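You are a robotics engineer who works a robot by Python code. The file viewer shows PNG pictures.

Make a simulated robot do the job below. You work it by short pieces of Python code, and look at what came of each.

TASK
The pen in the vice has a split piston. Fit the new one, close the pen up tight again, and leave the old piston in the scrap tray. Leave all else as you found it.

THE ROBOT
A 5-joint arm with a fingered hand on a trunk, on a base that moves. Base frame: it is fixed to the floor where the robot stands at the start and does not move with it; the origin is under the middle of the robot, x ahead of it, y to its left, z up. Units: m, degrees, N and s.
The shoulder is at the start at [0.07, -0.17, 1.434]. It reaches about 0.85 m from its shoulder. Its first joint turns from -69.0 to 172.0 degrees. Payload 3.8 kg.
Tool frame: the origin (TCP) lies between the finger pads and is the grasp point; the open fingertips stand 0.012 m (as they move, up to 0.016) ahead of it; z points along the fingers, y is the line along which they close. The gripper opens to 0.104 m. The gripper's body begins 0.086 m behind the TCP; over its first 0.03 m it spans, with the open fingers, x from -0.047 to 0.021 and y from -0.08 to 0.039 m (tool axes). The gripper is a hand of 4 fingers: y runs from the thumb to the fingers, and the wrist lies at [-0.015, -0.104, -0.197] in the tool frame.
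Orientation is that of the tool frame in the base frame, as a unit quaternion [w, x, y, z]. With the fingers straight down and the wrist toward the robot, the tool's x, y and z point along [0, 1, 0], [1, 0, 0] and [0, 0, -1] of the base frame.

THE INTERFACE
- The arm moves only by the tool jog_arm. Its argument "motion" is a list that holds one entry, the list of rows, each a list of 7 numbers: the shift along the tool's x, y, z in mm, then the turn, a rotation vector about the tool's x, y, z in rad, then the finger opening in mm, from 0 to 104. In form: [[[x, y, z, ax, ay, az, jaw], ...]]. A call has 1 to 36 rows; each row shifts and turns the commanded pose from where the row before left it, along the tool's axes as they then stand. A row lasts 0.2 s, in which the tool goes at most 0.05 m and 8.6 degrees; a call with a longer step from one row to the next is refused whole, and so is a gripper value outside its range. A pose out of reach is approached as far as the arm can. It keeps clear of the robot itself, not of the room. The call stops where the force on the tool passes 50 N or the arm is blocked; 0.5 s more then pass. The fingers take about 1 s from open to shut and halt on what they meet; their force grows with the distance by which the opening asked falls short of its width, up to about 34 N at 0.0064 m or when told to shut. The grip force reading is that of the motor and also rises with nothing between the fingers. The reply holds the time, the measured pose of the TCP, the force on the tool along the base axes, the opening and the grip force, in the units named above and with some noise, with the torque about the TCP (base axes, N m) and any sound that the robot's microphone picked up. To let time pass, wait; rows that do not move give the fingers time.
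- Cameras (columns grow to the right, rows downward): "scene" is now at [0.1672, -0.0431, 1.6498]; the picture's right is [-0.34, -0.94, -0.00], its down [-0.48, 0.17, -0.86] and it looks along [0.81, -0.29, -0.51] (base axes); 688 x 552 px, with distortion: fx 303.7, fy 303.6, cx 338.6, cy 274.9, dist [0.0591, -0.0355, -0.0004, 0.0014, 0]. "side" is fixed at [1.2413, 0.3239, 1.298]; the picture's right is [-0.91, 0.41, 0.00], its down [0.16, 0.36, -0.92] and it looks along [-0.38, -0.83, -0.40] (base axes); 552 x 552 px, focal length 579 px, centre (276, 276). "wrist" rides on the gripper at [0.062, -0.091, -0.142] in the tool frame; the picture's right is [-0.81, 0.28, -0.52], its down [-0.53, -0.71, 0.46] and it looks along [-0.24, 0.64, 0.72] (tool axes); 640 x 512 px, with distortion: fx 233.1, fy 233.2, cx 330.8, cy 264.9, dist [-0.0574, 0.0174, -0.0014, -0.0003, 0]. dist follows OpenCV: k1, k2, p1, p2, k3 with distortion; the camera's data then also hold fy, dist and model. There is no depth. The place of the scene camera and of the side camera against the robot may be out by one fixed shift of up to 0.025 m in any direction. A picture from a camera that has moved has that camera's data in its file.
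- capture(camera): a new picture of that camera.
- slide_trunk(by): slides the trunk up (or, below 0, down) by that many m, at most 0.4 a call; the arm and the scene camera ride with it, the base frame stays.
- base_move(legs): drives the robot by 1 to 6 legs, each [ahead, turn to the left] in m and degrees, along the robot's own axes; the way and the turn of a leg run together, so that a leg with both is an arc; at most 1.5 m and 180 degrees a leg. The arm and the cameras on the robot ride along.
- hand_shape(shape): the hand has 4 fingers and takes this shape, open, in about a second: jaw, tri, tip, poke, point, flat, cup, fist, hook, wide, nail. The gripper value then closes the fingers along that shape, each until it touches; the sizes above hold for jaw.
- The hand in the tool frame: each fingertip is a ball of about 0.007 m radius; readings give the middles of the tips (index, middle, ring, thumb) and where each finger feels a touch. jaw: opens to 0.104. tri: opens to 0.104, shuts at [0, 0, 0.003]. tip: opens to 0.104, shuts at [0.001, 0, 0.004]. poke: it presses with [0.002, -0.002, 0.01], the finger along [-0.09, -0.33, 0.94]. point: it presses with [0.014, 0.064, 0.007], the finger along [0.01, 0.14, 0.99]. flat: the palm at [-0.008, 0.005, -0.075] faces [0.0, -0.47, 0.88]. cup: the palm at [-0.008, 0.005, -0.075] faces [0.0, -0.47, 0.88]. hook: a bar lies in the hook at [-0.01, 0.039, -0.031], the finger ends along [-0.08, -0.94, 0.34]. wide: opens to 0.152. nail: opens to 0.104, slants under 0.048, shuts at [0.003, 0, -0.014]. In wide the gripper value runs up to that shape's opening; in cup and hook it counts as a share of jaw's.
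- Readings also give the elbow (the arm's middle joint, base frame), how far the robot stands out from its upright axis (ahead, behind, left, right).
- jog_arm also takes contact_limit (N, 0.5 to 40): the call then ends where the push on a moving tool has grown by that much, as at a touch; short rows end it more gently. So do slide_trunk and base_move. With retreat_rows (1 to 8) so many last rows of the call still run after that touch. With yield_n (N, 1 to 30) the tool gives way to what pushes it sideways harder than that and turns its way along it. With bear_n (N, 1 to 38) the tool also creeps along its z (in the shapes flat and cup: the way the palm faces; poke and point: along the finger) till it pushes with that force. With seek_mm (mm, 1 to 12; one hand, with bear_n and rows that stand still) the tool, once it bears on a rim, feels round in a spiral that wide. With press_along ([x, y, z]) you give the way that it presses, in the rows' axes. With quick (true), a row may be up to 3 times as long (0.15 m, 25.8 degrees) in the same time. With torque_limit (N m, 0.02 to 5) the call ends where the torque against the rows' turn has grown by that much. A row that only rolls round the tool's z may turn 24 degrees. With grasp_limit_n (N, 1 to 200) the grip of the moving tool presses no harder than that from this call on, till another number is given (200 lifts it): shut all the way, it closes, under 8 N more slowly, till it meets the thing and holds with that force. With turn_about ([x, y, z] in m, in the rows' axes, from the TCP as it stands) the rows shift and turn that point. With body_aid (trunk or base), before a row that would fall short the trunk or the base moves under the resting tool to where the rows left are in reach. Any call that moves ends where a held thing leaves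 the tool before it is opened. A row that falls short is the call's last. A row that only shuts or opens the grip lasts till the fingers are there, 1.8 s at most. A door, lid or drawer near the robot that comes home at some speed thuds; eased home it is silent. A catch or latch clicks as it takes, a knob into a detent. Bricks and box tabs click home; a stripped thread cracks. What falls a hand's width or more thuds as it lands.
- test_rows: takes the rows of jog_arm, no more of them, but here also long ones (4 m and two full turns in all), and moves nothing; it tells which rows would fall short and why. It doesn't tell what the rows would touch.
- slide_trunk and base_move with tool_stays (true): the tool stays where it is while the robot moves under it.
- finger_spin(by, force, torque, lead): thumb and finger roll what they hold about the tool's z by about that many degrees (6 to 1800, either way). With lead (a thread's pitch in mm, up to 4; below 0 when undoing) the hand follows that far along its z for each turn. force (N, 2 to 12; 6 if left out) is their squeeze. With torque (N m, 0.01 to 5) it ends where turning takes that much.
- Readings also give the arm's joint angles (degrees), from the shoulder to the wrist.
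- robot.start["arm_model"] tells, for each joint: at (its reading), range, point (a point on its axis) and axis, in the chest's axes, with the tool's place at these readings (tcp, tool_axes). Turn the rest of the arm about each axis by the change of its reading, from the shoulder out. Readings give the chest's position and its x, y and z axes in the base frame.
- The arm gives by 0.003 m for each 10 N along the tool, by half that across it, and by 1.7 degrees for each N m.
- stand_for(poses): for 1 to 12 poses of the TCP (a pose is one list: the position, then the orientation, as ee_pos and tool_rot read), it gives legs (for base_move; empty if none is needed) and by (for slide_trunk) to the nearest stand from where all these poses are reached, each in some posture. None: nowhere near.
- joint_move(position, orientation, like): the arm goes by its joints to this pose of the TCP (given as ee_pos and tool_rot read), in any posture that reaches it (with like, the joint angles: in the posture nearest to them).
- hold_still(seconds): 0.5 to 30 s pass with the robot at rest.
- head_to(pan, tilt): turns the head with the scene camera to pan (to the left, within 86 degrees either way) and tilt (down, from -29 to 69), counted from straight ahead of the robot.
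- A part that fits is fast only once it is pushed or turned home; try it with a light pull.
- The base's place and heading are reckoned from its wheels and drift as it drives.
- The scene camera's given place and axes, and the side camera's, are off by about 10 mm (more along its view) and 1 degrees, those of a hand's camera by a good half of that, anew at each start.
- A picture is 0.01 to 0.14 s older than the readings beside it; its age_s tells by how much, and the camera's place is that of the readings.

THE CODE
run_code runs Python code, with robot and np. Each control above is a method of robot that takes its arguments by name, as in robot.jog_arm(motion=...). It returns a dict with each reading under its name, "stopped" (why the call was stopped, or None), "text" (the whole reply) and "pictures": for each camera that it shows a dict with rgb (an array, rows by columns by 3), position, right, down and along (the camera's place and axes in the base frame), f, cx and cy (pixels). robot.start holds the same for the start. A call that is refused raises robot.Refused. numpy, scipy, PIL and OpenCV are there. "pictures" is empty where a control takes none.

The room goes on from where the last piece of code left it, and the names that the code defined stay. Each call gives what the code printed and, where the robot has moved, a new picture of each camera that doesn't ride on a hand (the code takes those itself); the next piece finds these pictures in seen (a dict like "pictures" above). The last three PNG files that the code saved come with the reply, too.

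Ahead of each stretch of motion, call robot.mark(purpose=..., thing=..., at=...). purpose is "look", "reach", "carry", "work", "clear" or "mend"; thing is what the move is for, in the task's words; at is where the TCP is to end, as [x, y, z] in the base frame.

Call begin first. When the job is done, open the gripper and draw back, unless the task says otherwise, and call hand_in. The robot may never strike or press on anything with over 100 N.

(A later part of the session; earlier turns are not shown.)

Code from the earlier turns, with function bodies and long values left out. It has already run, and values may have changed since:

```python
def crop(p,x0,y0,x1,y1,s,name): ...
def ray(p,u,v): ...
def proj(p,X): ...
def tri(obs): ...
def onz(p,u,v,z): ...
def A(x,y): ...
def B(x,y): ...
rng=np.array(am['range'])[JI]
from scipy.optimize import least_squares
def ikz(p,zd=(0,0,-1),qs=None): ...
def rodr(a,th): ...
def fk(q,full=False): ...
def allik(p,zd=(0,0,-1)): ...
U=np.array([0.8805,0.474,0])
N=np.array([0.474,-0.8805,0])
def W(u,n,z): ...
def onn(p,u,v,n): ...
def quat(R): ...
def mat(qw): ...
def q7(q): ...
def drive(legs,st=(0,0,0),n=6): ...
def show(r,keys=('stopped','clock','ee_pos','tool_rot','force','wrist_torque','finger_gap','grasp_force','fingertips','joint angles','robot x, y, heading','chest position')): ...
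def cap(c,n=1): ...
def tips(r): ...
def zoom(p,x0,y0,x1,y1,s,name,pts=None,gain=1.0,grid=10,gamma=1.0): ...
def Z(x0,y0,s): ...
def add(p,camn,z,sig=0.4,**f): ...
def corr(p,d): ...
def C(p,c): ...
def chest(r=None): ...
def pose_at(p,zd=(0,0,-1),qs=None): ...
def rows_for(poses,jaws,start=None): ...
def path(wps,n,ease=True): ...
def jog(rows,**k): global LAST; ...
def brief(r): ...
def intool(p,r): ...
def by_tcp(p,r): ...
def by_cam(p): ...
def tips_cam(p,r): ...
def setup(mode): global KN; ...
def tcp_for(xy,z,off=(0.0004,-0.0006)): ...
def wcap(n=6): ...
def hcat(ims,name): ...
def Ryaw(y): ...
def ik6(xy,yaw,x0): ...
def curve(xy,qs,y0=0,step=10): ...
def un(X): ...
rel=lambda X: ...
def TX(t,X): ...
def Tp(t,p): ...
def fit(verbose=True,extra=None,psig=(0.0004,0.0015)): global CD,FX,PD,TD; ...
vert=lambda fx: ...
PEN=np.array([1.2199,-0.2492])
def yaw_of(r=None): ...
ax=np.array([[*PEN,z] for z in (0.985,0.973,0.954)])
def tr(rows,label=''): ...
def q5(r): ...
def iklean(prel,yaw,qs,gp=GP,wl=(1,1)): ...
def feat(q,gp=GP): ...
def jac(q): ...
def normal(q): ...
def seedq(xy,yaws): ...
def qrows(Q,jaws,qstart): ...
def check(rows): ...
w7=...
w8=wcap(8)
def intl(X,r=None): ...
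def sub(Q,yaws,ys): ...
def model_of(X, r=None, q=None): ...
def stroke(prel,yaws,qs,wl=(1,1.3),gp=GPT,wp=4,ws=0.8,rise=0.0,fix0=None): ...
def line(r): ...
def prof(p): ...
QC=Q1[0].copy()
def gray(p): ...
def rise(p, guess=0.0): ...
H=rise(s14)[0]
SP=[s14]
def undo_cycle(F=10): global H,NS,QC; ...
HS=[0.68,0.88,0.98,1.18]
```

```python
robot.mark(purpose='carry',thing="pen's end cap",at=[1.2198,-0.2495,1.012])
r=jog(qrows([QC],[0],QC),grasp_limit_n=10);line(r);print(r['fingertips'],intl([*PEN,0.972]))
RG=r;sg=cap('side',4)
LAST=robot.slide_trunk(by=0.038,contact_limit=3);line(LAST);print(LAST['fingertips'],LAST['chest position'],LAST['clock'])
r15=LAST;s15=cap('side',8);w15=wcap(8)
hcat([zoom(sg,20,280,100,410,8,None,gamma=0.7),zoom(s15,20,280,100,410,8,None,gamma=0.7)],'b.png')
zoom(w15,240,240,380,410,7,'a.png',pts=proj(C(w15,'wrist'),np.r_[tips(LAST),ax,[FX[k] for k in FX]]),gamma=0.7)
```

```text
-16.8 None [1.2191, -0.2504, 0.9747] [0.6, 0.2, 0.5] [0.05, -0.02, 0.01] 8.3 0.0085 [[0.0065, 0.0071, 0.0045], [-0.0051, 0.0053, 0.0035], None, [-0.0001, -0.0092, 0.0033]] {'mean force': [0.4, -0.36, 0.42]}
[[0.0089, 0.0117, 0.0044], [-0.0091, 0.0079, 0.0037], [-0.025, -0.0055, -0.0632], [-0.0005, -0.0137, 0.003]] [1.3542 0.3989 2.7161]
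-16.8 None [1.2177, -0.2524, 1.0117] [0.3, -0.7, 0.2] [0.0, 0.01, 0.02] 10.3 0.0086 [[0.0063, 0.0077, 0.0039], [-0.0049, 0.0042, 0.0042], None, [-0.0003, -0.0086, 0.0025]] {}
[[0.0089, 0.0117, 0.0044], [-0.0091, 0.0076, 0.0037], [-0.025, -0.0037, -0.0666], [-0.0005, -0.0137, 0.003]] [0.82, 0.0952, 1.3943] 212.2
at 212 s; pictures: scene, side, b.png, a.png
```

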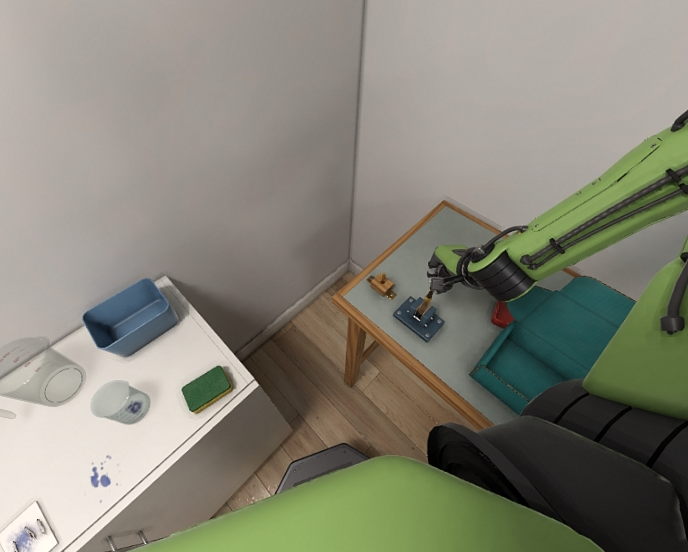

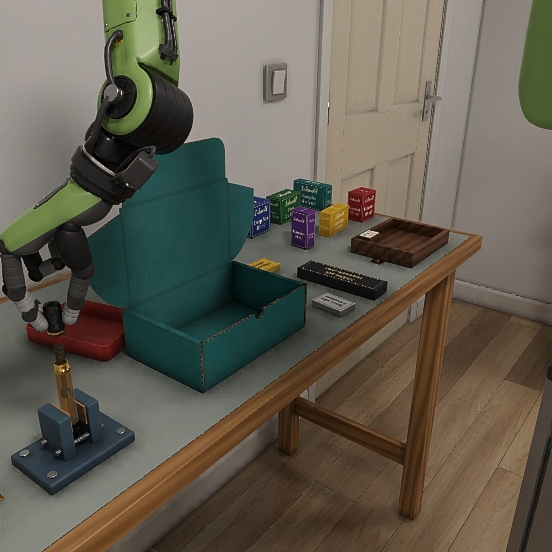

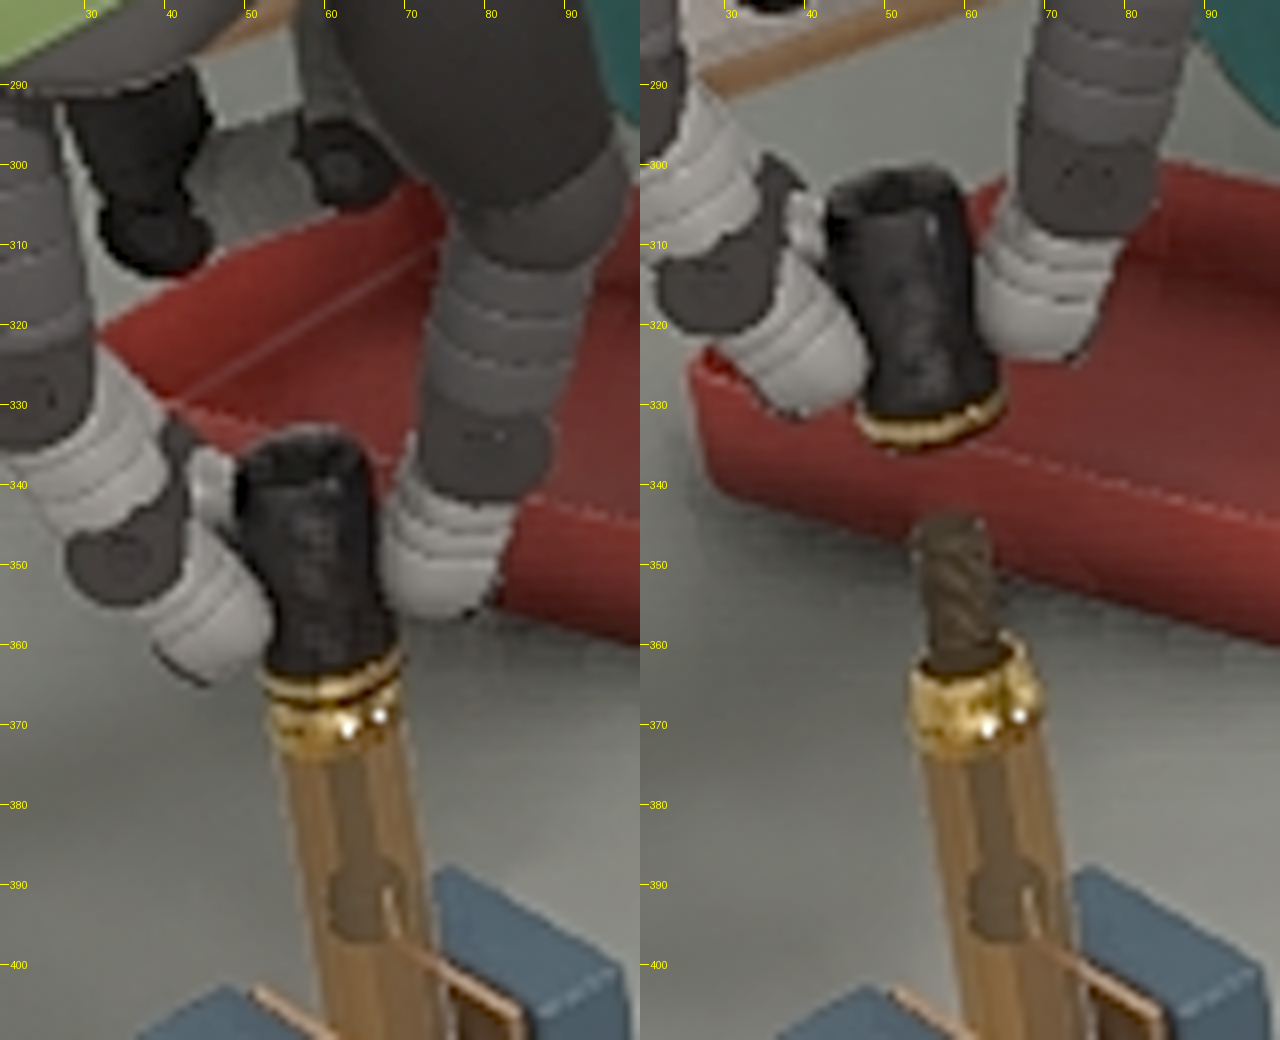

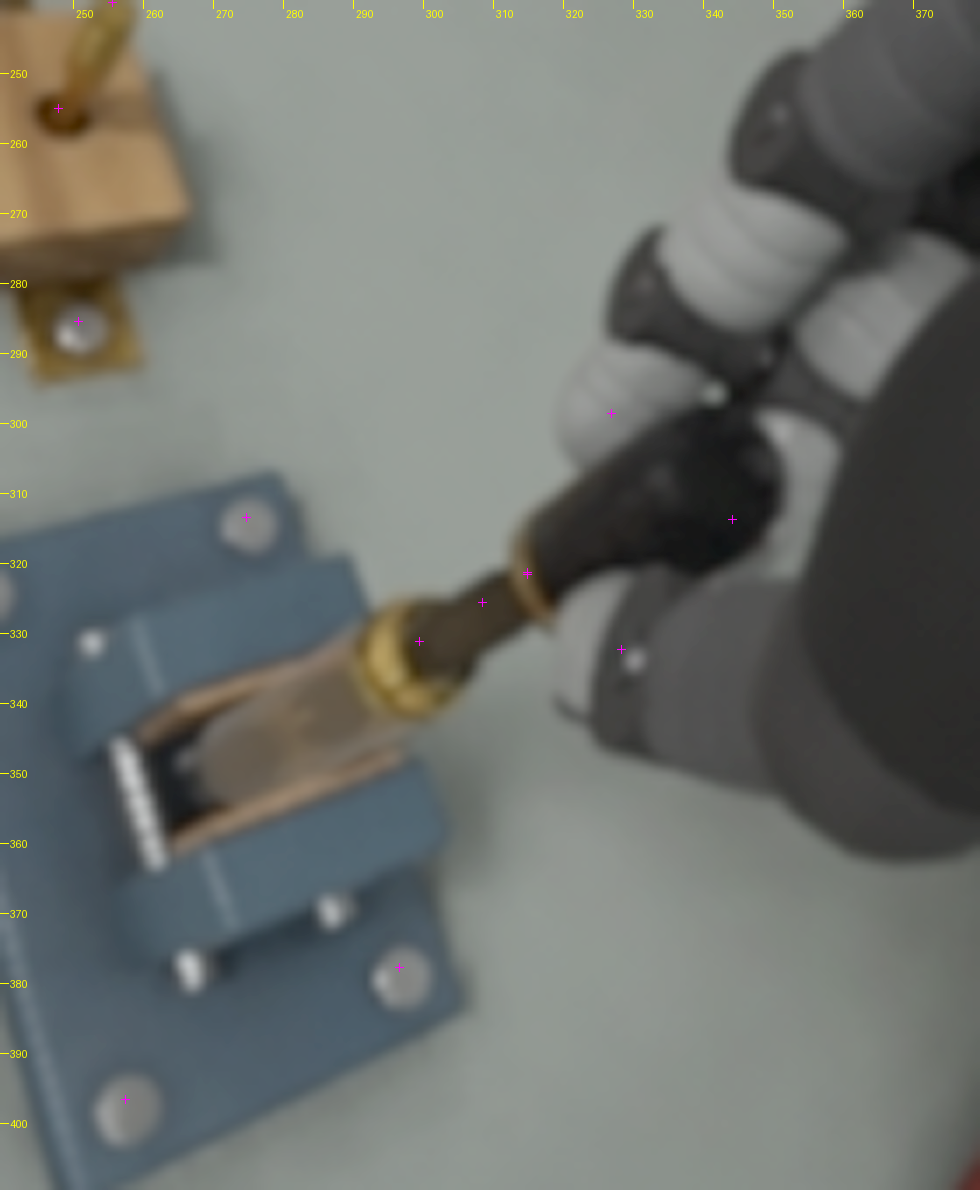

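```python
ZT=0.842
HAND=[((0.062,-0.091,-0.142),0.026),((0.035,-0.085,-0.15),0.015),((-0.015,-0.104,-0.197),0.052),((-0.015,-0.068,-0.148),0.04),((-0.012,-0.035,-0.115),0.04),((-0.012,0.0,-0.092),0.036),((-0.012,0.035,-0.07),0.032),((0,-0.035,-0.07),0.02),((0,-0.028,-0.04),0.012),((0,-0.022,-0.018),0.01),((0.0,0.04,-0.035),0.018),((-0.026,0.025,-0.035),0.013),((-0.026,0.0,-0.035),0.012),((0,0.025,-0.012),0.012)]
def boxd(P,lo,hi):
    Pn=np.stack([P@U,P@N,P[:,2]],1);d=np.maximum(np.maximum(np.array(lo)-Pn,Pn-np.array(hi)),0);return np.linalg.norm(d,axis=1)
pu=un([*PEN,0]);bu=un(FX['ptop']);bx=un(FX['boxB'])
OB=dict(pen=((pu[0]-.009,pu[1]-.009,ZT),(pu[0]+.009,pu[1]+.009,0.98)),jaws=((pu[0]-.03,pu[1]-.022,ZT),(pu[0]+.03,pu[1]+.022,0.91)),
 block=((bu[0]-.024,bu[1]-.024,ZT),(bu[0]+.024,bu[1]+.024,0.868)),newp=((bu[0]-.005,bu[1]-.005,ZT),(bu[0]+.005,bu[1]+.005,0.906)),
 box=((bx[0]-.23,bx[1],ZT),(bx[0],bx[1]+.15,0.918)),lid=((bx[0]-.215,bx[1]+.14,ZT),(bx[0]-.012,bx[1]+.156,1.128)),flap=((bx[0]-.02,bx[1]+.135,0.915),(bx[0]+.058,bx[1]+.16,1.05)),wall=((-1,1.24,0),(3,2,3)))
def clear(q,cz,skip=()):
    cp=np.array([0.8195,0.0945,cz]);P,R,js=fk(q,True)
    S=[cp+P+R@np.array(c) for c,r_ in HAND];rad=[r_ for c,r_ in HAND]
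    for s in np.linspace(0,1,7): S.append(cp+js[3]+(js[2]-js[3])*s);rad.append(0.055)
    for s in np.linspace(0,1,5): S.append(cp+js[1]+(js[2]-js[1])*s);rad.append(0.065)
    S=np.array(S);rad=np.array(rad)
    d={k:(boxd(S,*v)-rad) for k,v in OB.items() if k not in skip};k=min(d,key=lambda k:d[k].min())
    return k,round(float(d[k].min()),3),int(d[k].argmin())
B0=np.array([0.8195,0.0945,0])
def at_xy(X,yaw,qs=None):
    xy=(np.array(X)[:2]-B0[:2]);c=ik6(xy,yaw,QC if qs is None else qs);return c
for u_,n_ in [(1.03,0.95),(1.0,0.96),(0.98,0.98),(1.0,0.92),(0.97,0.93),(0.96,1.0),(0.86,0.79)]:
    X=W(u_,n_,0);s=f'{u_} {n_} {X[:2]} '
    for yaw in (-20,-10,0,10):
        q,e,z=at_xy(X,yaw)
        s+=f'| {yaw}: '+(f'cz {0.8615-z:.3f} q2 {q[1]:.0f} q1 {q[0]:.0f} {clear(q,0.8615-z)}' if e<1e-3 else 'no')
    print(s)
```

```text
1.03 0.95 [ 1.3572 -0.3483] | -20: no| -10: cz 1.205 q2 131 q1 -59 ('pen', 0.029, 0)| 0: cz 1.178 q2 127 q1 -53 ('flap', 0.02, 15)| 10: cz 1.154 q2 125 q1 -49 ('flap', 0.013, 15)
1.0 0.96 [ 1.3355 -0.3713] | -20: cz 1.245 q2 130 q1 -65 ('flap', 0.019, 14)| -10: cz 1.214 q2 125 q1 -58 ('flap', 0.008, 15)| 0: cz 1.194 q2 122 q1 -53 ('flap', -0.001, 15)| 10: cz 1.175 q2 120 q1 -50 ('flap', -0.006, 15)
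0.98 0.98 [ 1.3274 -0.3984] | -20: cz 1.241 q2 126 q1 -63 ('flap', -0.001, 14)| -10: cz 1.215 q2 121 q1 -57 ('flap', -0.011, 14)| 0: cz 1.197 q2 118 q1 -53 ('flap', -0.014, 14)| 10: cz 1.179 q2 117 q1 -50 ('lid', -0.014, 17)
1.0 0.92 [ 1.3166 -0.3361] | -20: cz 1.256 q2 132 q1 -65 ('pen', 0.006, 0)| -10: cz 1.226 q2 125 q1 -58 ('pen', -0.001, 0)| 0: cz 1.209 q2 121 q1 -53 ('pen', 0.002, 0)| 10: cz 1.195 q2 119 q1 -50 ('flap', -0.004, 14)
0.97 0.93 [ 1.2949 -0.3591] | -20: cz 1.257 q2 124 q1 -63 ('pen', 0.001, 0)| -10: cz 1.237 q2 119 q1 -57 ('flap', -0.015, 14)| 0: cz 1.226 q2 115 q1 -53 ('flap', -0.028, 14)| 10: cz 1.216 q2 113 q1 -51 ('flap', -0.033, 14)
0.96 1.0 [ 1.3193 -0.4255] | -20: cz 1.238 q2 122 q1 -62 ('flap', -0.02, 14)| -10: cz 1.215 q2 118 q1 -57 ('flap', -0.021, 14)| 0: cz 1.197 q2 116 q1 -53 ('lid', -0.017, 17)| 10: cz 1.179 q2 115 q1 -51 ('lid', -0.028, 17)
0.86 0.79 [ 1.1317 -0.288 ] | -20: cz 1.299 q2 79 q1 -52 ('jaws', 0.021, 10)| -10: cz 1.315 q2 77 q1 -52 ('jaws', 0.017, 10)| 0: cz 1.323 q2 78 q1 -53 ('jaws', 0.013, 10)| 10: cz 1.326 q2 81 q1 -54 ('jaws', 0.01, 10)
at 212 s; pictures: none, as the robot has not moved
```

```python
OB['plate']=((pu[0]-.056,pu[1]-.037,ZT),(pu[0]+.056,pu[1]+.037,0.857))
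for u_,n_ in [(0.85,0.79),(0.85,0.81),(0.855,0.77),(0.86,0.75),(0.85,0.75),(0.86,0.83)]:
    X=W(u_,n_,0);s=f'{u_} {n_} {X[:2]} '
    for yaw in (-30,-20,-10):
        q,e,z=at_xy(X,yaw,np.array([-52,79,112,-35,95.]))
        s+=f'| {yaw}: '+(f'cz {0.8615-z:.3f} {q.round(0)} {clear(q,0.8615-z)}' if e<1e-3 else 'no')
    print(s)
def transit(qa,qb,n,wv=1.0):
    # joint path from qa to qb on which the fingers stay upright
    Fa,Fb=feat(qa,np.zeros(3)),feat(qb,np.zeros(3));t=np.arange(1,n+1)/n;t=0.35*t+0.65*t*t*(3-2*t);Q=[]
    for s in t[:-1]:
        ql=qa+(qb-qa)*s;Ft=Fa+(Fb-Fa)*s
        f=lambda q:np.r_[(feat(q,np.zeros(3))-Ft)*[0.3,0.3,0.1,0.3,wv,wv],(q-ql)*0.3]
        Q.append(least_squares(f,ql,bounds=(rng[:,0],rng[:,1])).x)
    return np.array(Q+[qb])
def showpath(Q,cz,skip=()):
    for q in Q:
        F=feat(q,np.zeros(3));X=F[:3]/1000+[B0[0],B0[1],cz];print(q.round(0),X.round(3),un(X)[:2].round(3),F[3:].round(1),clear(q,cz,skip))
```

```text
0.85 0.79 [ 1.1229 -0.2927] | -30: cz 1.289 [-55.  83. 130. -58. 107.] ('box', 0.026, 7)| -20: cz 1.315 [-51.  73. 124. -46.  89.] ('box', 0.021, 7)| -10: cz 1.328 [-52.  73. 120. -36.  80.] ('box', 0.017, 7)
0.85 0.81 [ 1.1324 -0.3103] | -30: cz 1.294 [-56.  86. 126. -54. 111.] ('flap', 0.022, 6)| -20: cz 1.315 [-52.  77. 121. -43.  93.] ('box', 0.021, 7)| -10: cz 1.327 [-52.  76. 117. -33.  84.] ('box', 0.017, 7)
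0.855 0.77 [ 1.1178 -0.2727] | -30: cz 1.273 [-55.  84. 135. -63. 109.] ('plate', 0.024, 13)| -20: cz 1.305 [-51.  71. 128. -51.  87.] ('plate', 0.021, 13)| -10: cz 1.321 [-51.  71. 124. -40.  79.] ('plate', 0.018, 13)
0.86 0.75 [ 1.1127 -0.2527] | -30: cz 1.330 [-40.  48. 128. -62.  70.] ('plate', 0.02, 13)| -20: cz 1.291 [-50.  70. 133. -56.  86.] ('plate', 0.017, 13)| -10: cz 1.311 [-51.  69. 128. -45.  77.] ('plate', 0.014, 13)
0.85 0.75 [ 1.1039 -0.2575] | -30: cz 1.302 [-46.  59. 133. -64.  82.] ('box', 0.027, 5)| -20: cz 1.328 [-47.  58. 127. -52.  73.] ('plate', 0.025, 13)| -10: cz 1.329 [-50.  64. 125. -42.  72.] ('plate', 0.023, 13)
0.86 0.83 [ 1.1506 -0.3232] | -30: cz 1.291 [-58.  95. 123. -51. 120.] ('flap', 0.007, 6)| -20: cz 1.305 [-54.  85. 119. -41. 102.] ('flap', 0.012, 6)| -10: cz 1.316 [-53.  82. 115. -31.  90.] ('plate', 0.016, 13)
at 212 s; pictures: none, as the robot has not moved
```

```python
SPOT=W(0.852,0.785,0);print(SPOT)
QSP,e,zsp=at_xy(SPOT,-20,np.array([-51,73,124,-46,89.]));print(QSP,zsp)
Q=transit(QC,QSP,10);showpath(Q,LAST['chest position'][2])
for q in Q:
    P,R=fk(q);cb=P+R@[0,0,0.0195]+[B0[0],B0[1],LAST['chest position'][2]];print((cb-[*PEN,0.98]).round(3),end='; ')
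check(qrows(Q,[0]*10,QC))
zoom(s15,45,335,80,400,16,'b.png',pts=proj(C(s15,'side'),[[*PEN,z] for z in (0.98,0.97,0.96,0.95,0.94,0.93,0.92)]),gamma=0.7)
```

```text
[ 1.1223 -0.2873  0.    ]
[-51.0156  72.9928 125.3358 -47.7578  88.8237] -0.4499224063971315
[-60. 121. 128. -50. 136.] [ 1.215 -0.252  1.011] [0.95  0.798] [-16.9   0.1   0.1] ('pen', 0.032, 13)
[-59. 118. 128. -49. 132.] [ 1.206 -0.256  1.009] [0.941 0.797] [-16.6   0.1  -0. ] ('pen', 0.029, 13)
[-58. 112. 129. -49. 126.] [ 1.196 -0.26   1.005] [0.929 0.796] [-16.4   0.3  -0.2] ('pen', 0.026, 13)
[-57. 106. 129. -49. 120.] [ 1.183 -0.265  1.   ] [0.916 0.794] [-16.2   0.4  -0.2] ('pen', 0.023, 13)
[-56.  99. 129. -48. 113.] [ 1.17  -0.27   0.992] [0.902 0.793] [-16.3   0.5  -0.2] ('pen', 0.024, 13)
[-55.  92. 128. -48. 106.] [ 1.157 -0.275  0.982] [0.889 0.791] [-16.7   0.5  -0. ] ('pen', 0.031, 13)
[-53.  86. 128. -48. 100.] [ 1.145 -0.279  0.971] [0.876 0.789] [-17.5   0.4   0.1] ('pen', 0.034, 10)
[-52.  80. 127. -48.  95.] [ 1.135 -0.283  0.96 ] [0.865 0.787] [-18.5   0.3   0.1] ('pen', 0.039, 10)
[-52.  76. 126. -48.  91.] [ 1.127 -0.286  0.951] [0.857 0.786] [-19.4   0.1   0.1] ('pen', 0.046, 10)
[-51.  73. 125. -48.  89.] [ 1.122 -0.287  0.944] [0.852 0.785] [-20.   0.   0.] ('flap', 0.05, 6)
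[-0.005 -0.003  0.011]; [-0.013 -0.006  0.009]; [-0.024 -0.011  0.006]; [-0.037 -0.016  0.   ]; [-0.05  -0.021 -0.008]; [-0.062 -0.026 -0.018]; [-0.074 -0.03  -0.029]; [-0.085 -0.034 -0.039]; [-0.093 -0.036 -0.049]; [-0.098 -0.038 -0.055]; would fall short: row 6 (row 6: the arm can't take that pose from this posture; short by 0.009 m and 0.0 degrees; no clear posture reaches the last pose from here; it does with the tool turned by [-14.0, 5.0, 0.0] degrees about the base axes; with body_aid the robot looks for a place from which the rows are in reach)
at 212 s; pictures: scene, side, b.png
```

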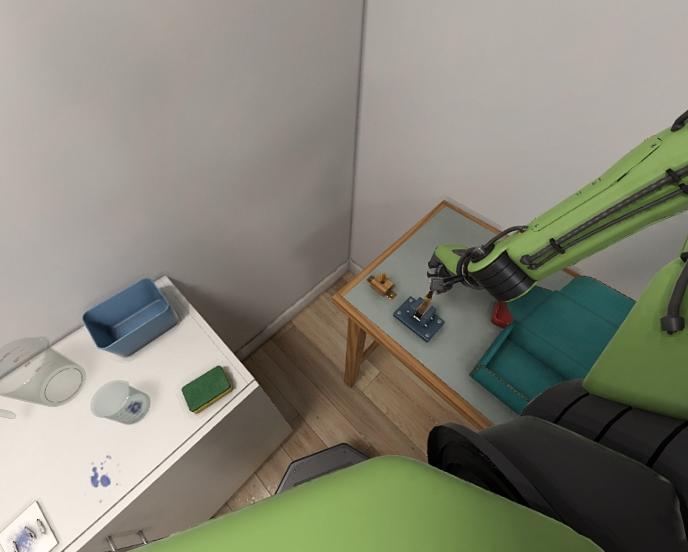

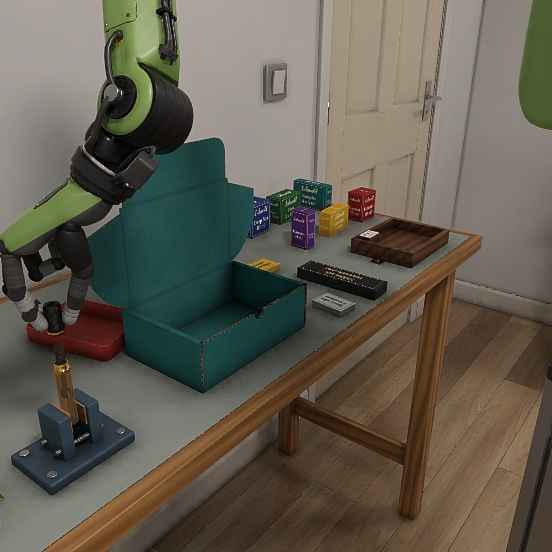

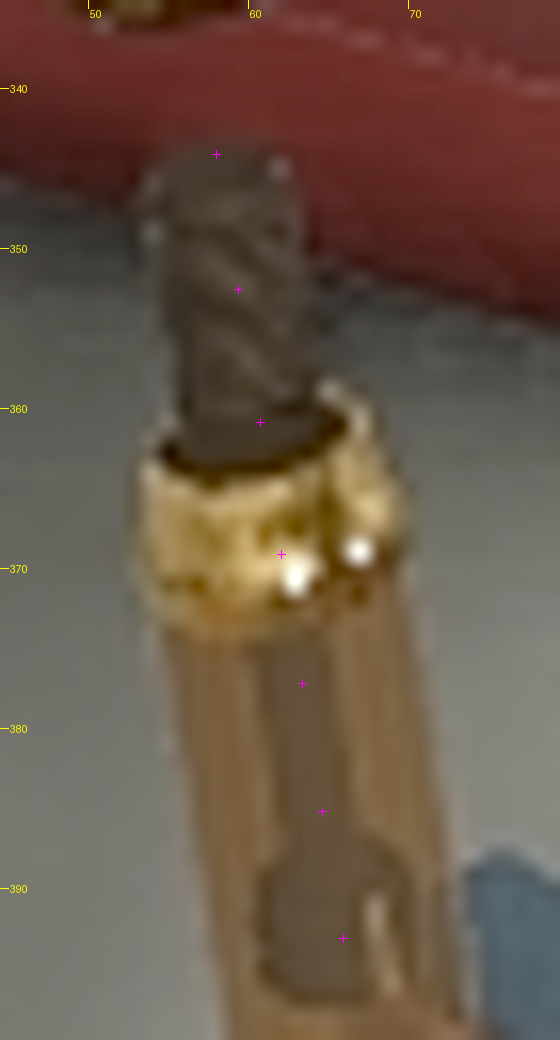

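```python
for u_,n_ in [(1.04,0.94),(1.05,0.95),(1.06,0.94),(1.05,0.97),(1.07,0.96)]:
    X=W(u_,n_,0);s=f'{u_} {n_} {X[:2]} '
    for yaw in (-12,-8,-4,0):
        q,e,z=at_xy(X,yaw)
        s+=f'| {yaw}: '+(f'cz {0.8615-z:.3f} {q[:2].round(0)} {clear(q,0.8615-z)}' if e<1e-3 else 'no')
    print(s)
SPOT=W(1.045,0.95,0)
QSP,e,zsp=at_xy(SPOT,-8);print(SPOT,QSP,zsp)
Q=transit(QC,QSP,9);showpath(Q,LAST['chest position'][2])
rows=qrows(Q,[0]*9,QC);check(rows)
print(robot.test_rows(motion=[rows])['text'])
```

```text
1.04 0.94 [ 1.3613 -0.3347] | -12: cz 1.213 [-61. 134.] ('pen', 0.032, 0)| -8: cz 1.198 [-58. 132.] ('pen', 0.028, 0)| -4: cz 1.186 [-55. 130.] ('pen', 0.025, 0)| 0: cz 1.175 [-53. 129.] ('pen', 0.023, 0)
1.05 0.95 [ 1.3748 -0.3388] | -12: cz 1.206 [-61. 135.] ('pen', 0.045, 0)| -8: cz 1.190 [-58. 134.] ('pen', 0.041, 0)| -4: cz 1.176 [-55. 132.] ('pen', 0.038, 0)| 0: cz 1.164 [-53. 131.] ('pen', 0.036, 0)
1.06 0.94 [ 1.3789 -0.3252] | -12: cz 1.207 [-62. 138.] ('pen', 0.049, 0)| -8: cz 1.190 [-58. 136.] ('pen', 0.043, 0)| -4: cz 1.175 [-55. 134.] ('pen', 0.039, 0)| 0: cz 1.161 [-53. 133.] ('pen', 0.035, 0)
1.05 0.97 [ 1.3843 -0.3564] | -12: cz 1.197 [-61. 135.] ('flap', 0.049, 15)| -8: cz 1.180 [-58. 133.] ('flap', 0.044, 15)| -4: cz 1.166 [-55. 132.] ('flap', 0.039, 15)| 0: cz 1.152 [-53. 131.] ('flap', 0.035, 15)
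1.07 0.96 [ 1.3972 -0.3381] | -12: cz 1.195 [-62. 139.] ('pen', 0.066, 0)| -8: cz 1.176 [-58. 137.] ('pen', 0.062, 0)| -4: cz 1.159 [-55. 135.] ('flap', 0.057, 15)| 0: cz 1.143 [-53. 134.] ('flap', 0.052, 16)
[ 1.3704 -0.3411  0.    ] [-57.6985 132.664   91.3033  -7.8269 139.2597] -0.3308191412767411
[-60. 124. 125. -47. 138.] [ 1.229 -0.255  1.011] [0.962 0.807] [-16.4   0.1   0.3] ('pen', 0.037, 13)
[-60. 125. 122. -43. 138.] [ 1.245 -0.264  1.012] [0.971 0.822] [-15.4   0.1   0.4] ('pen', 0.04, 9)
[-59. 126. 118. -38. 137.] [ 1.264 -0.275  1.014] [0.982 0.841] [-14.    0.2   0.5] ('pen', 0.046, 9)
[-59. 127. 113. -32. 137.] [ 1.285 -0.288  1.02 ] [0.995 0.863] [-12.6   0.2   0.5] ('pen', 0.062, 9)
[-58. 128. 107. -26. 137.] [ 1.307 -0.302  1.027] [1.008 0.885] [-11.1   0.3   0.4] ('pen', 0.086, 9)
[-58. 129. 102. -20. 138.] [ 1.329 -0.315  1.037] [1.021 0.907] [-9.8  0.3  0.3] ('pen', 0.111, 9)
[-58. 131.  98. -14. 138.] [ 1.347 -0.326  1.048] [1.031 0.926] [-8.9  0.2  0.2] ('pen', 0.135, 9)
[-58. 132.  94. -10. 139.] [ 1.362 -0.336  1.057] [1.04  0.941] [-8.3  0.1  0.1] ('pen', 0.154, 9)
[-58. 133.  91.  -8. 139.] [ 1.37  -0.341  1.063] [1.045 0.95 ] [-8.  0.  0.] ('lid', 0.165, 14)
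every row is in reach
every row is in reach
fingertips at the last pose, as now bent (base frame): [[1.381, -0.335, 1.061], [1.376, -0.353, 1.06], [1.362, -0.367, 1.13], [1.355, -0.342, 1.061]]
at 212 s; pictures: scene, side
```

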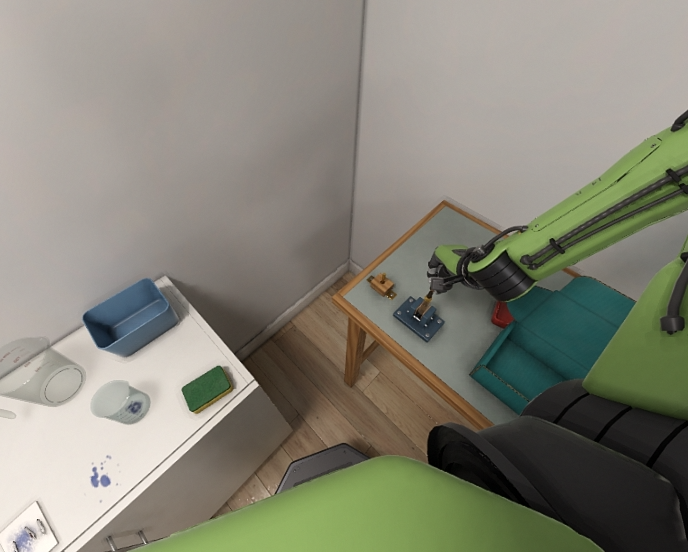

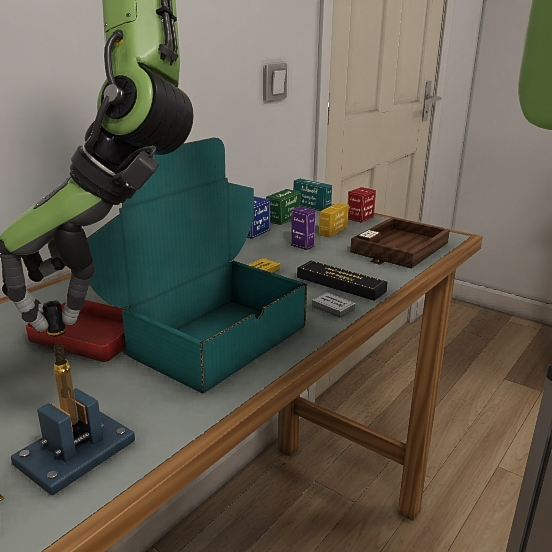

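```python
SPOT=W(1.05,0.96,0)
QSP,e,zsp=at_xy(SPOT,-10);print(SPOT,QSP,zsp,clear(QSP,0.8615-zsp))
QP=QC.copy()
Q=transit(QC,QSP,9);rows=qrows(Q,[0]*9,QC);assert check(rows)
robot.mark(purpose='carry',thing="pen's end cap",at=[float(SPOT[0]),float(SPOT[1]),0.8615])
r=jog(rows);line(r);print(r['joint angles'],mat(r['tool_rot'])[:,2]);QC=QSP.copy()
assert not r['stopped'] and np.abs(q5(r)-QC).max()<2
r16=r;w16=wcap(6)
LAST=robot.slide_trunk(by=float(0.872-r['ee_pos'][2]));line(LAST);print(LAST['chest position'],LAST['clock'])
r17=LAST;w17=wcap(6)
zoom(w17,0,0,640,512,2,'a.png',pts=proj(C(w17,'wrist'),np.r_[[FX[k] for k in FX],[[*SPOT[:2],ZT]]]),gamma=0.8,grid=50)
```

```text
[ 1.3796 -0.3476  0.    ] [-59.2645 134.1655  88.6883  -7.0478 142.4929] -0.3317260089997804 ('flap', 0.047, 15)
every row is in reach
-10.1 None [1.3778, -0.3498, 1.0648] [0.7, -0.3, -0.8] [0.0, 0.0, 0.04] 9.9 0.0086 [[0.007, 0.0073, 0.0034], [-0.005, 0.0051, 0.0042], None, [0.0003, -0.0091, 0.0029]] {}
[-58.6, 133.3, 0.0, 88.9, 0.0, -6.8, 141.7] [ 0.0033  0.0054 -1.    ]
-10.2 None [1.3774, -0.3503, 0.8729] [0.4, 0.0, 1.0] [0.01, 0.01, 0.03] 10.4 0.0085 [[0.0065, 0.0066, 0.0036], [-0.0054, 0.0049, 0.0035], None, [0.0005, -0.0088, 0.0028]] {}
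[0.8186, 0.0955, 1.2046] 217.2
at 217 s; pictures: scene, side, a.png
```

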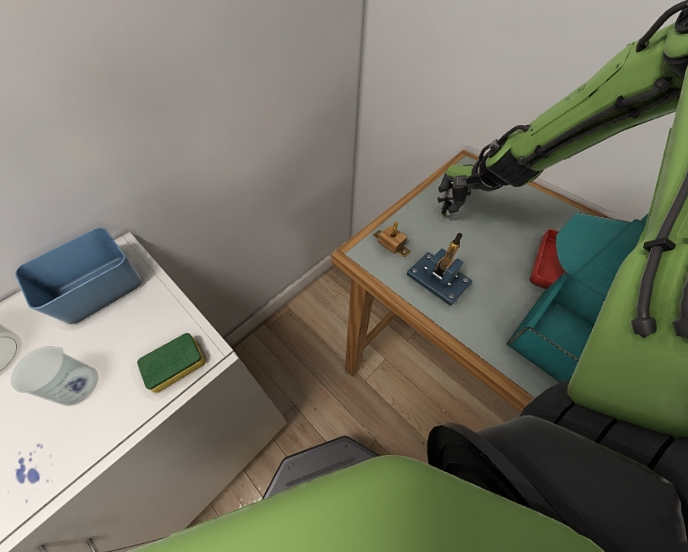

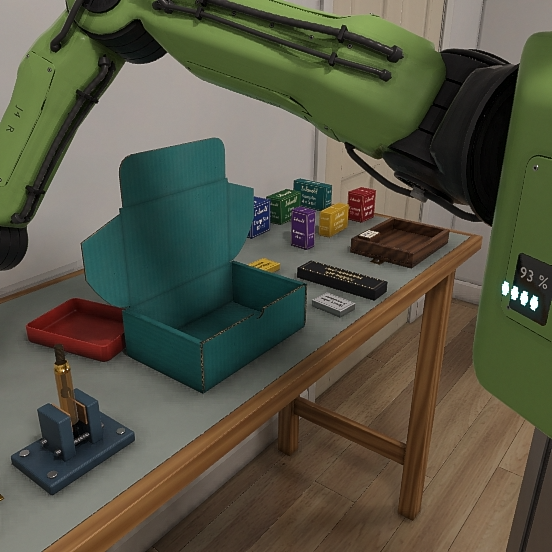

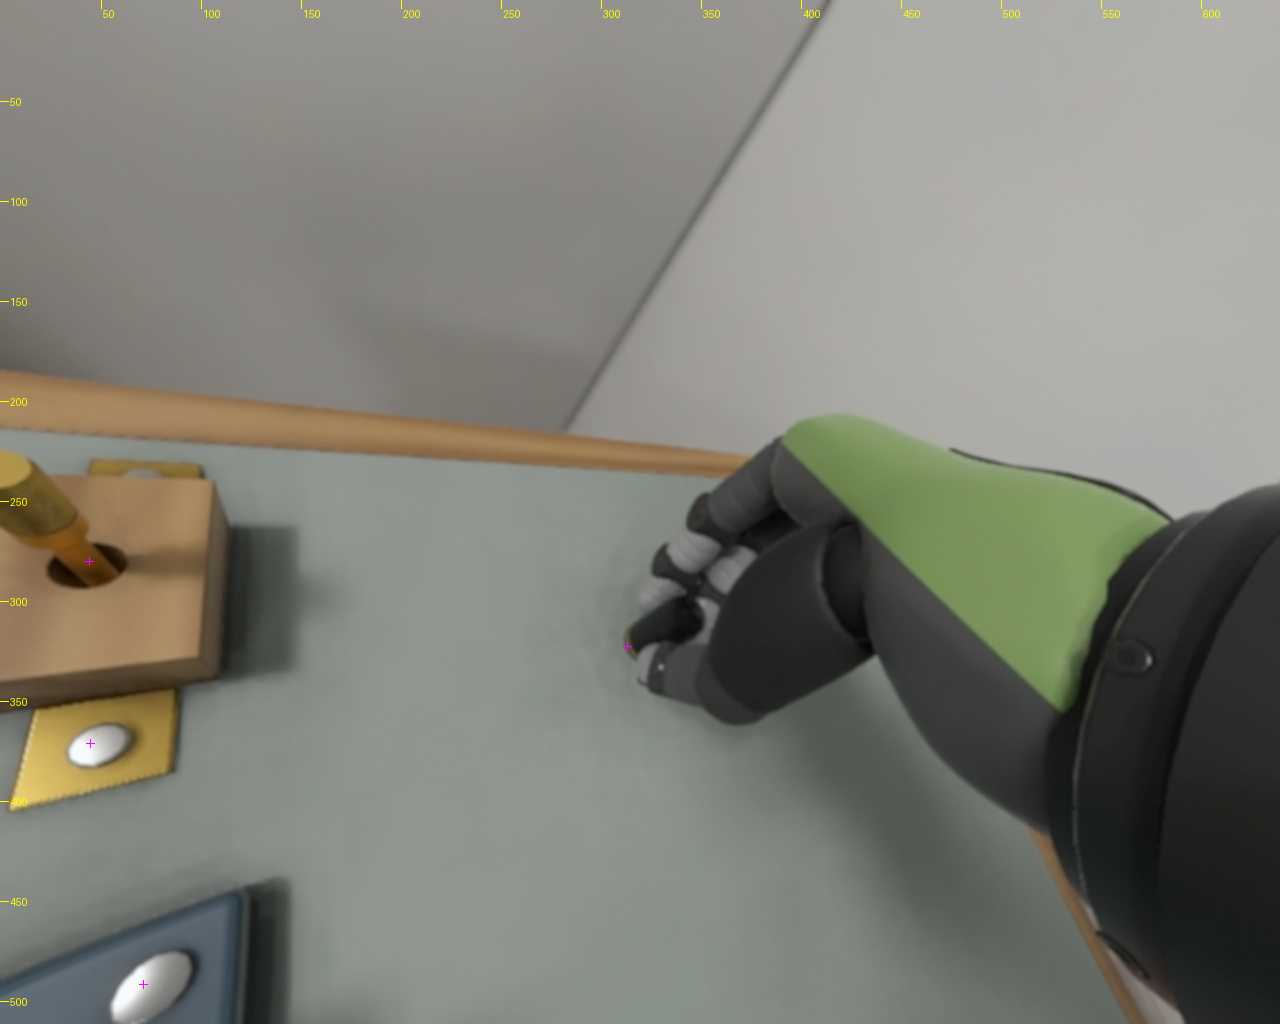

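```python
LAST=robot.slide_trunk(by=-0.018,contact_limit=2);line(LAST);print(LAST['text'])
r18=LAST;w18=wcap(6)
zoom(w18,0,200,160,420,5,'a.png',pts=proj(C(w18,'wrist'),np.r_[[FX[k] for k in FX]]),gamma=0.8)
zoom(w18,280,270,380,370,10,'b.png',gamma=0.7)
zoom(w16,40,250,260,500,4,'c.png',pts=proj(C(w16,'wrist'),np.r_[[FX[k] for k in FX]]),gamma=0.8)
```

```text
-10.1 the force on the tool changed by as much as was asked; the commanded pose is now the measured one [1.3783, -0.3517, 0.8577] [-0.1, 0.3, 0.2] [0.01, -0.02, 0.02] 10.2 0.0086 [[0.0068, 0.0074, 0.0032], [-0.0049, 0.005, 0.0036], None, [0.0012, -0.0092, 0.0029]] {}
clock: 219.0
ee_pos: [1.3783, -0.3517, 0.8577]
tool_rot: [0.001, 0.767, 0.642, 0.002]
force: [-0.1, 0.3, 0.2]
wrist_torque: [0.01, -0.02, 0.02]
finger_gap: 0.0086
grasp_force: 10.2
shape: tri
fingertips: [[0.0089, 0.0117, 0.0044], [-0.0091, 0.0076, 0.0037], [-0.025, -0.0037, -0.0666], [-0.0008, -0.0141, 0.0036]]
touch: [[0.0068, 0.0074, 0.0032], [-0.0049, 0.005, 0.0036], -, [0.0012, -0.0092, 0.0029]]
joint angles: [-59.0, 133.5, 0.0, 88.7, 0.0, -7.1, 142.0]
elbow: [1.1042, -0.3202, 1.2833]
trunk travel left (down, up): [-0.642, 0.298]
robot x, y, heading: [0.8191, 0.0945, -0.3]
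stands out: [0.606, 0.272, 0.309, 0.503]
chest position: [0.8194, 0.0943, 1.189]
chest axes: [[1.0, 0.0002, 0.0001], [-0.0002, 1.0, 0.0001], [-0.0001, -0.0001, 1.0]]
head pan, tilt: [-17.9, 55.0]
stopped: the force on the tool changed by as much as was asked; the commanded pose is now the measured one
at 219 s; pictures: scene, side, a.png, b.png, c.png
```

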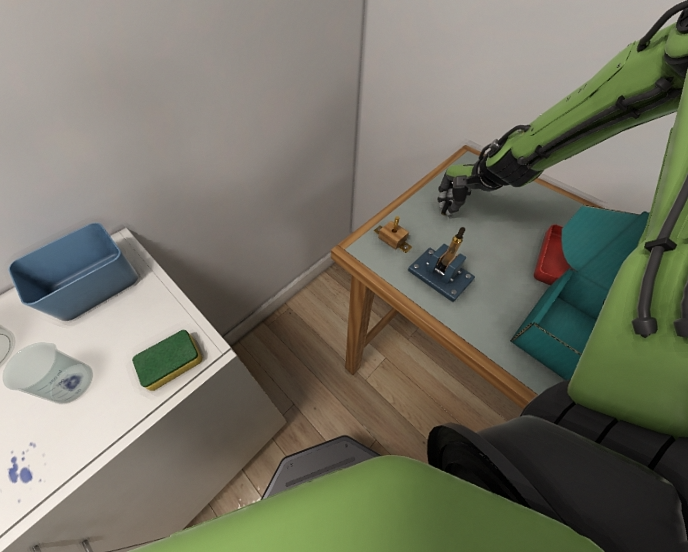

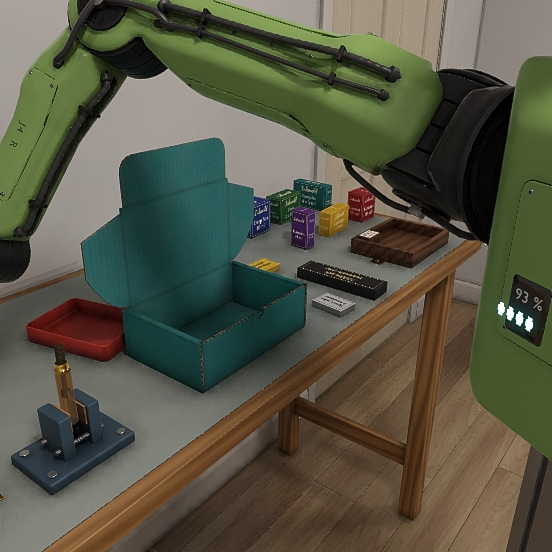

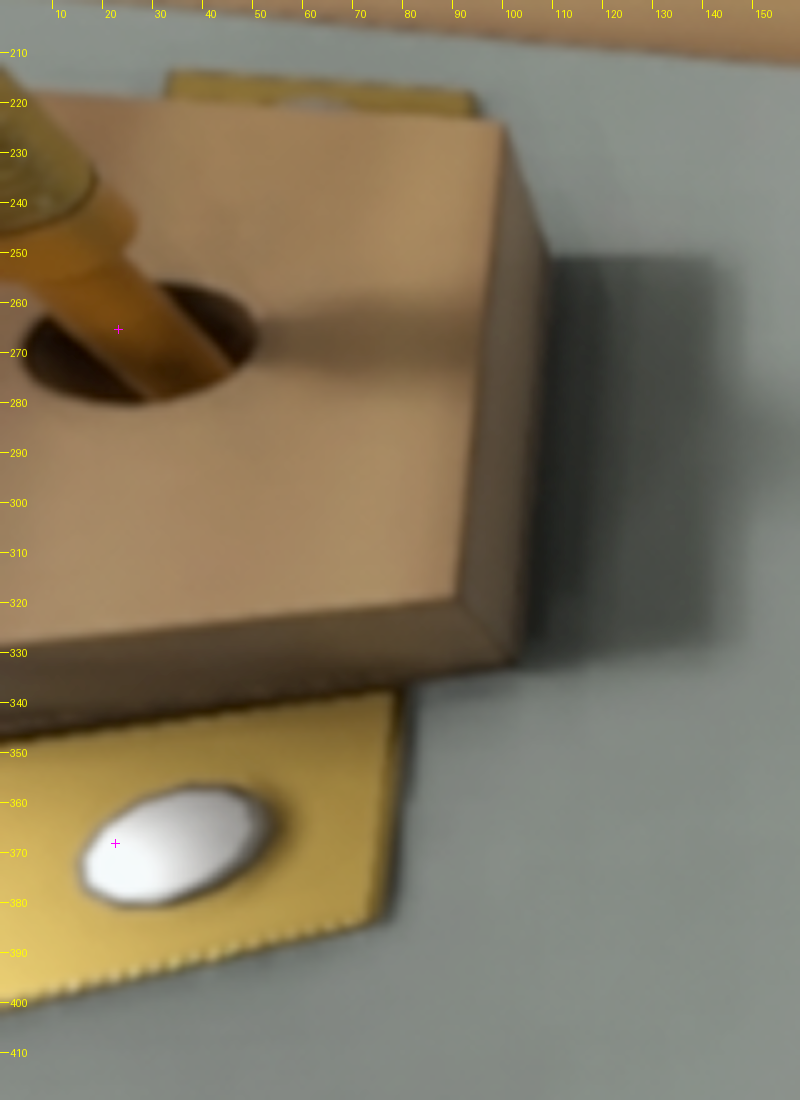

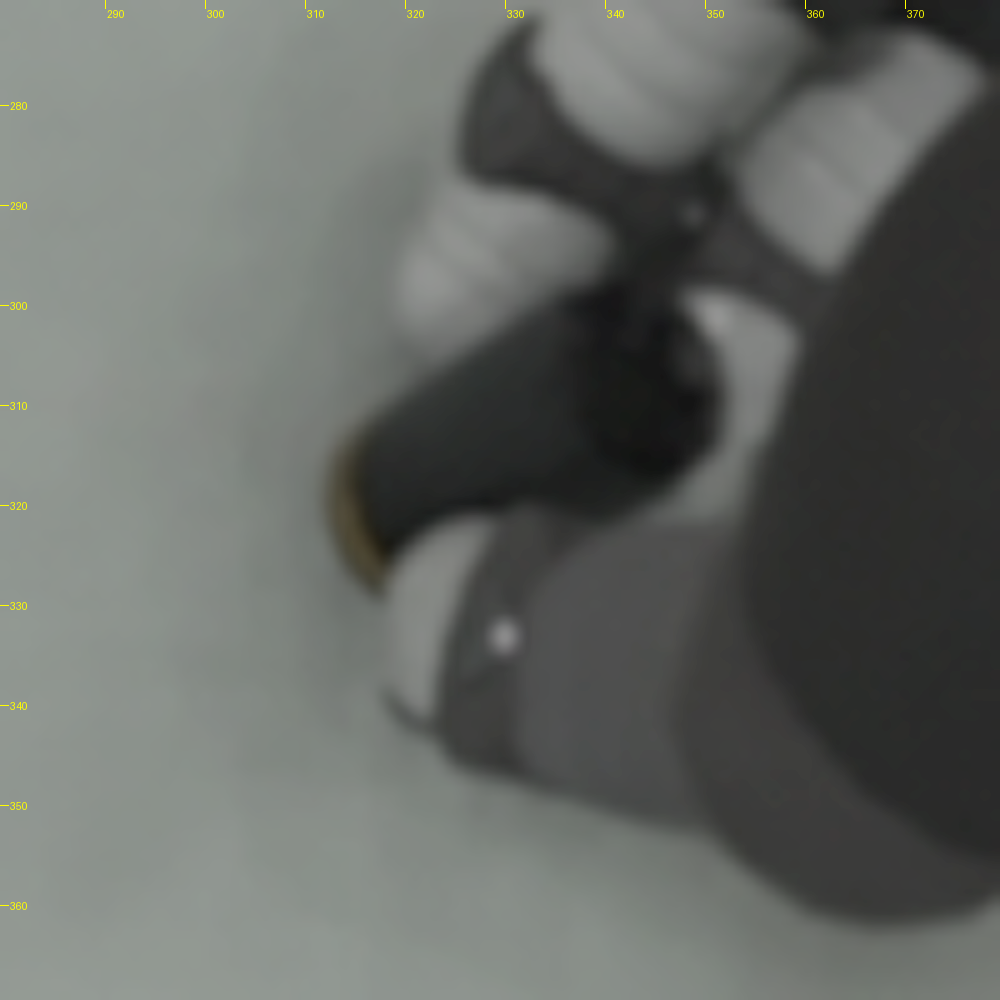

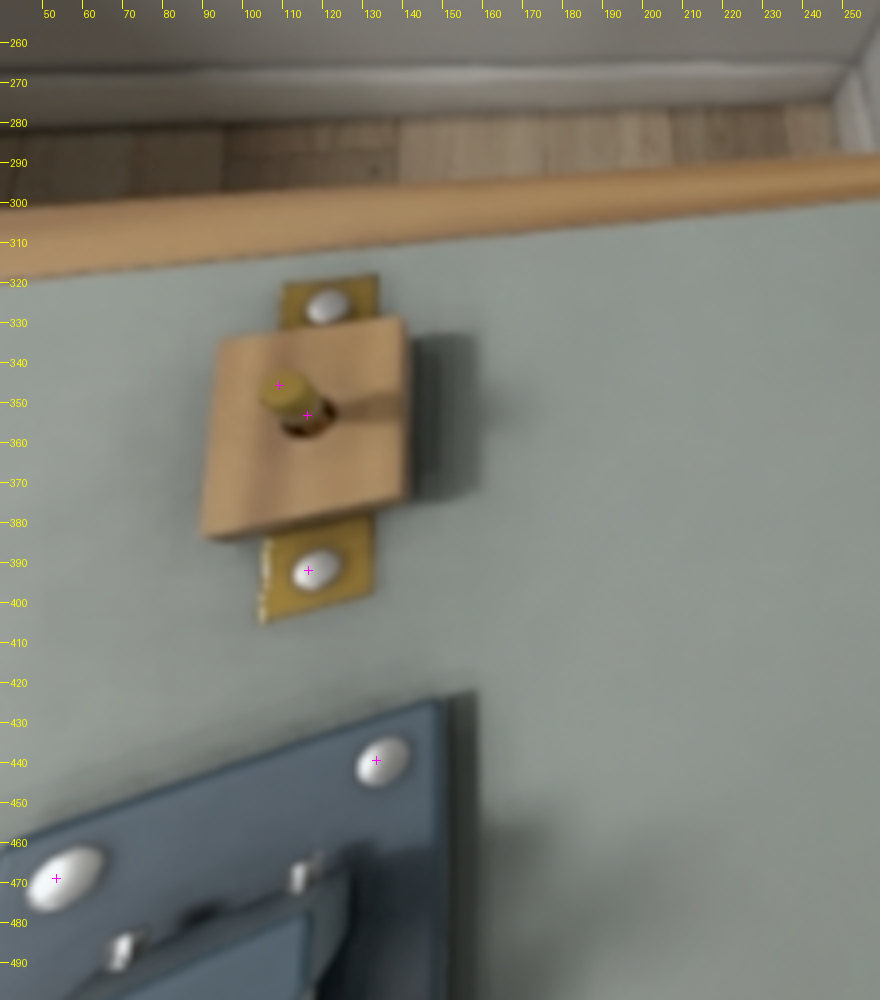

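```python
add(w16,'wrist',Z(40,250,4),0.5,sFL=(64,879),sBL=(383,761),tab=(316,569),hole=(308,416),ptop=(284,388))
add(w17,'wrist',Z(0,0,2),0.8,sBL=(151,988),tab=(99,745),hole=(87,566))
add(w18,'wrist',Z(0,200,5),0.8,tab=(174,845),hole=(141,343))
add(w7,'wrist',Z(200,210,6),sFL=(218,732),sBL=(438,668),sFR=(338,1154),sBR=(565,1043),tab=(299,508),hole=(284,330))
add(w8,'wrist',Z(240,240,7),sFL=(44,552),sBL=(328,477),sFR=(214,1116),sBR=(505,969),tab=(144,266),hole=(124,34))
fit(extra=vert,psig=(0.0008,0.0015))
print('table at block corner',tri([(C(w18,'wrist'),*Z(0,200,5)(518,663)),(C(w16,'wrist'),*Z(40,250,4)(412,500))]))
print('tab corner',tri([(C(w18,'wrist'),*Z(0,200,5)(385,920)),(C(w16,'wrist'),*Z(40,250,4)(375,594)),(C(w8,'wrist'),*Z(240,240,7)(212,308))]))
```

```text
wrist [-2.4728 -4.4114  0.9313] [ 0.233   0.3305 -0.094 ]
side [-1.1532  3.6648 20.3492] [-0.4228  0.5761 -0.5941]
scene [ 6.1631  0.6548 -4.3964] [-0.8261  0.5851 -0.0989]
drift [ 1.7944  2.3626 -0.1767] 0.17773254773939498
boxB [ 1.0545 -0.2984  0.8407] +- [1.3 1.9 2.5]
boxT [ 1.054  -0.2982  0.9163] +- [1.2 1.9 2. ]
captop [ 1.2199 -0.2497  0.9845] +- [0.6 0.8 1. ]
hole [ 1.3413 -0.1974  0.8663] +- [0.8 0.7 1.2]
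ptop [ 1.3418 -0.1974  0.9043] +- [0.9 0.8 1.5]
sBL [ 1.2708 -0.2522  0.8551] +- [0.7 0.7 1.2]
sBR [ 1.1931 -0.2932  0.8551] +- [0.7 0.9 1.2]
sFL [ 1.2465 -0.2063  0.8551] +- [0.7 0.8 1.2]
sFR [ 1.1688 -0.2472  0.8551] +- [0.7 0.9 1.2]
tab [ 1.3086 -0.2145  0.8427] +- [0.8 0.7 1.3]
rms 0.4087108204702772
table at block corner (array([ 1.3294, -0.2267,  0.8405]), [0.0003, 0.0003])
tab corner (array([ 1.3057, -0.2299,  0.8394]), [0.0001, 0.0004, 0.0003])
at 219 s; pictures: none, as the robot has not moved
```

```python
ZT=0.8392
QC=q5(r18).astype(float);RCAP=r18
robot.mark(purpose='clear',thing="pen's end cap",at=[1.378,-0.351,1.055])
r=jog([[0,0,0,0,0,0,28]]);line(r);print(r['fingertips'])
w19=wcap(6);r19=r
zoom(w19,280,270,380,370,10,'a.png',gamma=0.7)
LAST=robot.slide_trunk(by=0.197);line(LAST);print(LAST['chest position'],LAST['joint angles'])
w20=wcap(6);r20=LAST
zoom(w20,200,280,360,440,7,'b.png',pts=proj(C(w20,'wrist'),[[1.3783,-0.3517,z] for z in (ZT,ZT+0.034)]),gamma=0.8)
```

```text
-10.1 None [1.3779, -0.3494, 0.8572] [-0.7, -0.5, 0.6] [-0.01, -0.01, 0.01] 0.0 0.0278 None {'mean force': [0.25, -0.04, 0.52]}
[[0.0093, 0.0206, 0.0048], [-0.0094, 0.0205, 0.0035], [-0.0252, -0.0075, -0.0556], [0.0, -0.0215, 0.0032]]
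-10.0 None [1.3774, -0.3512, 1.0543] [0.0, 1.2, -0.7] [-0.01, 0.0, -0.02] 0.1 0.0279 None {}
[0.8187, 0.0953, 1.3856] [-58.7, 133.4, 0.0, 88.8, 0.0, -7.0, 141.8]
at 223 s; pictures: scene, side, a.png, b.png
```

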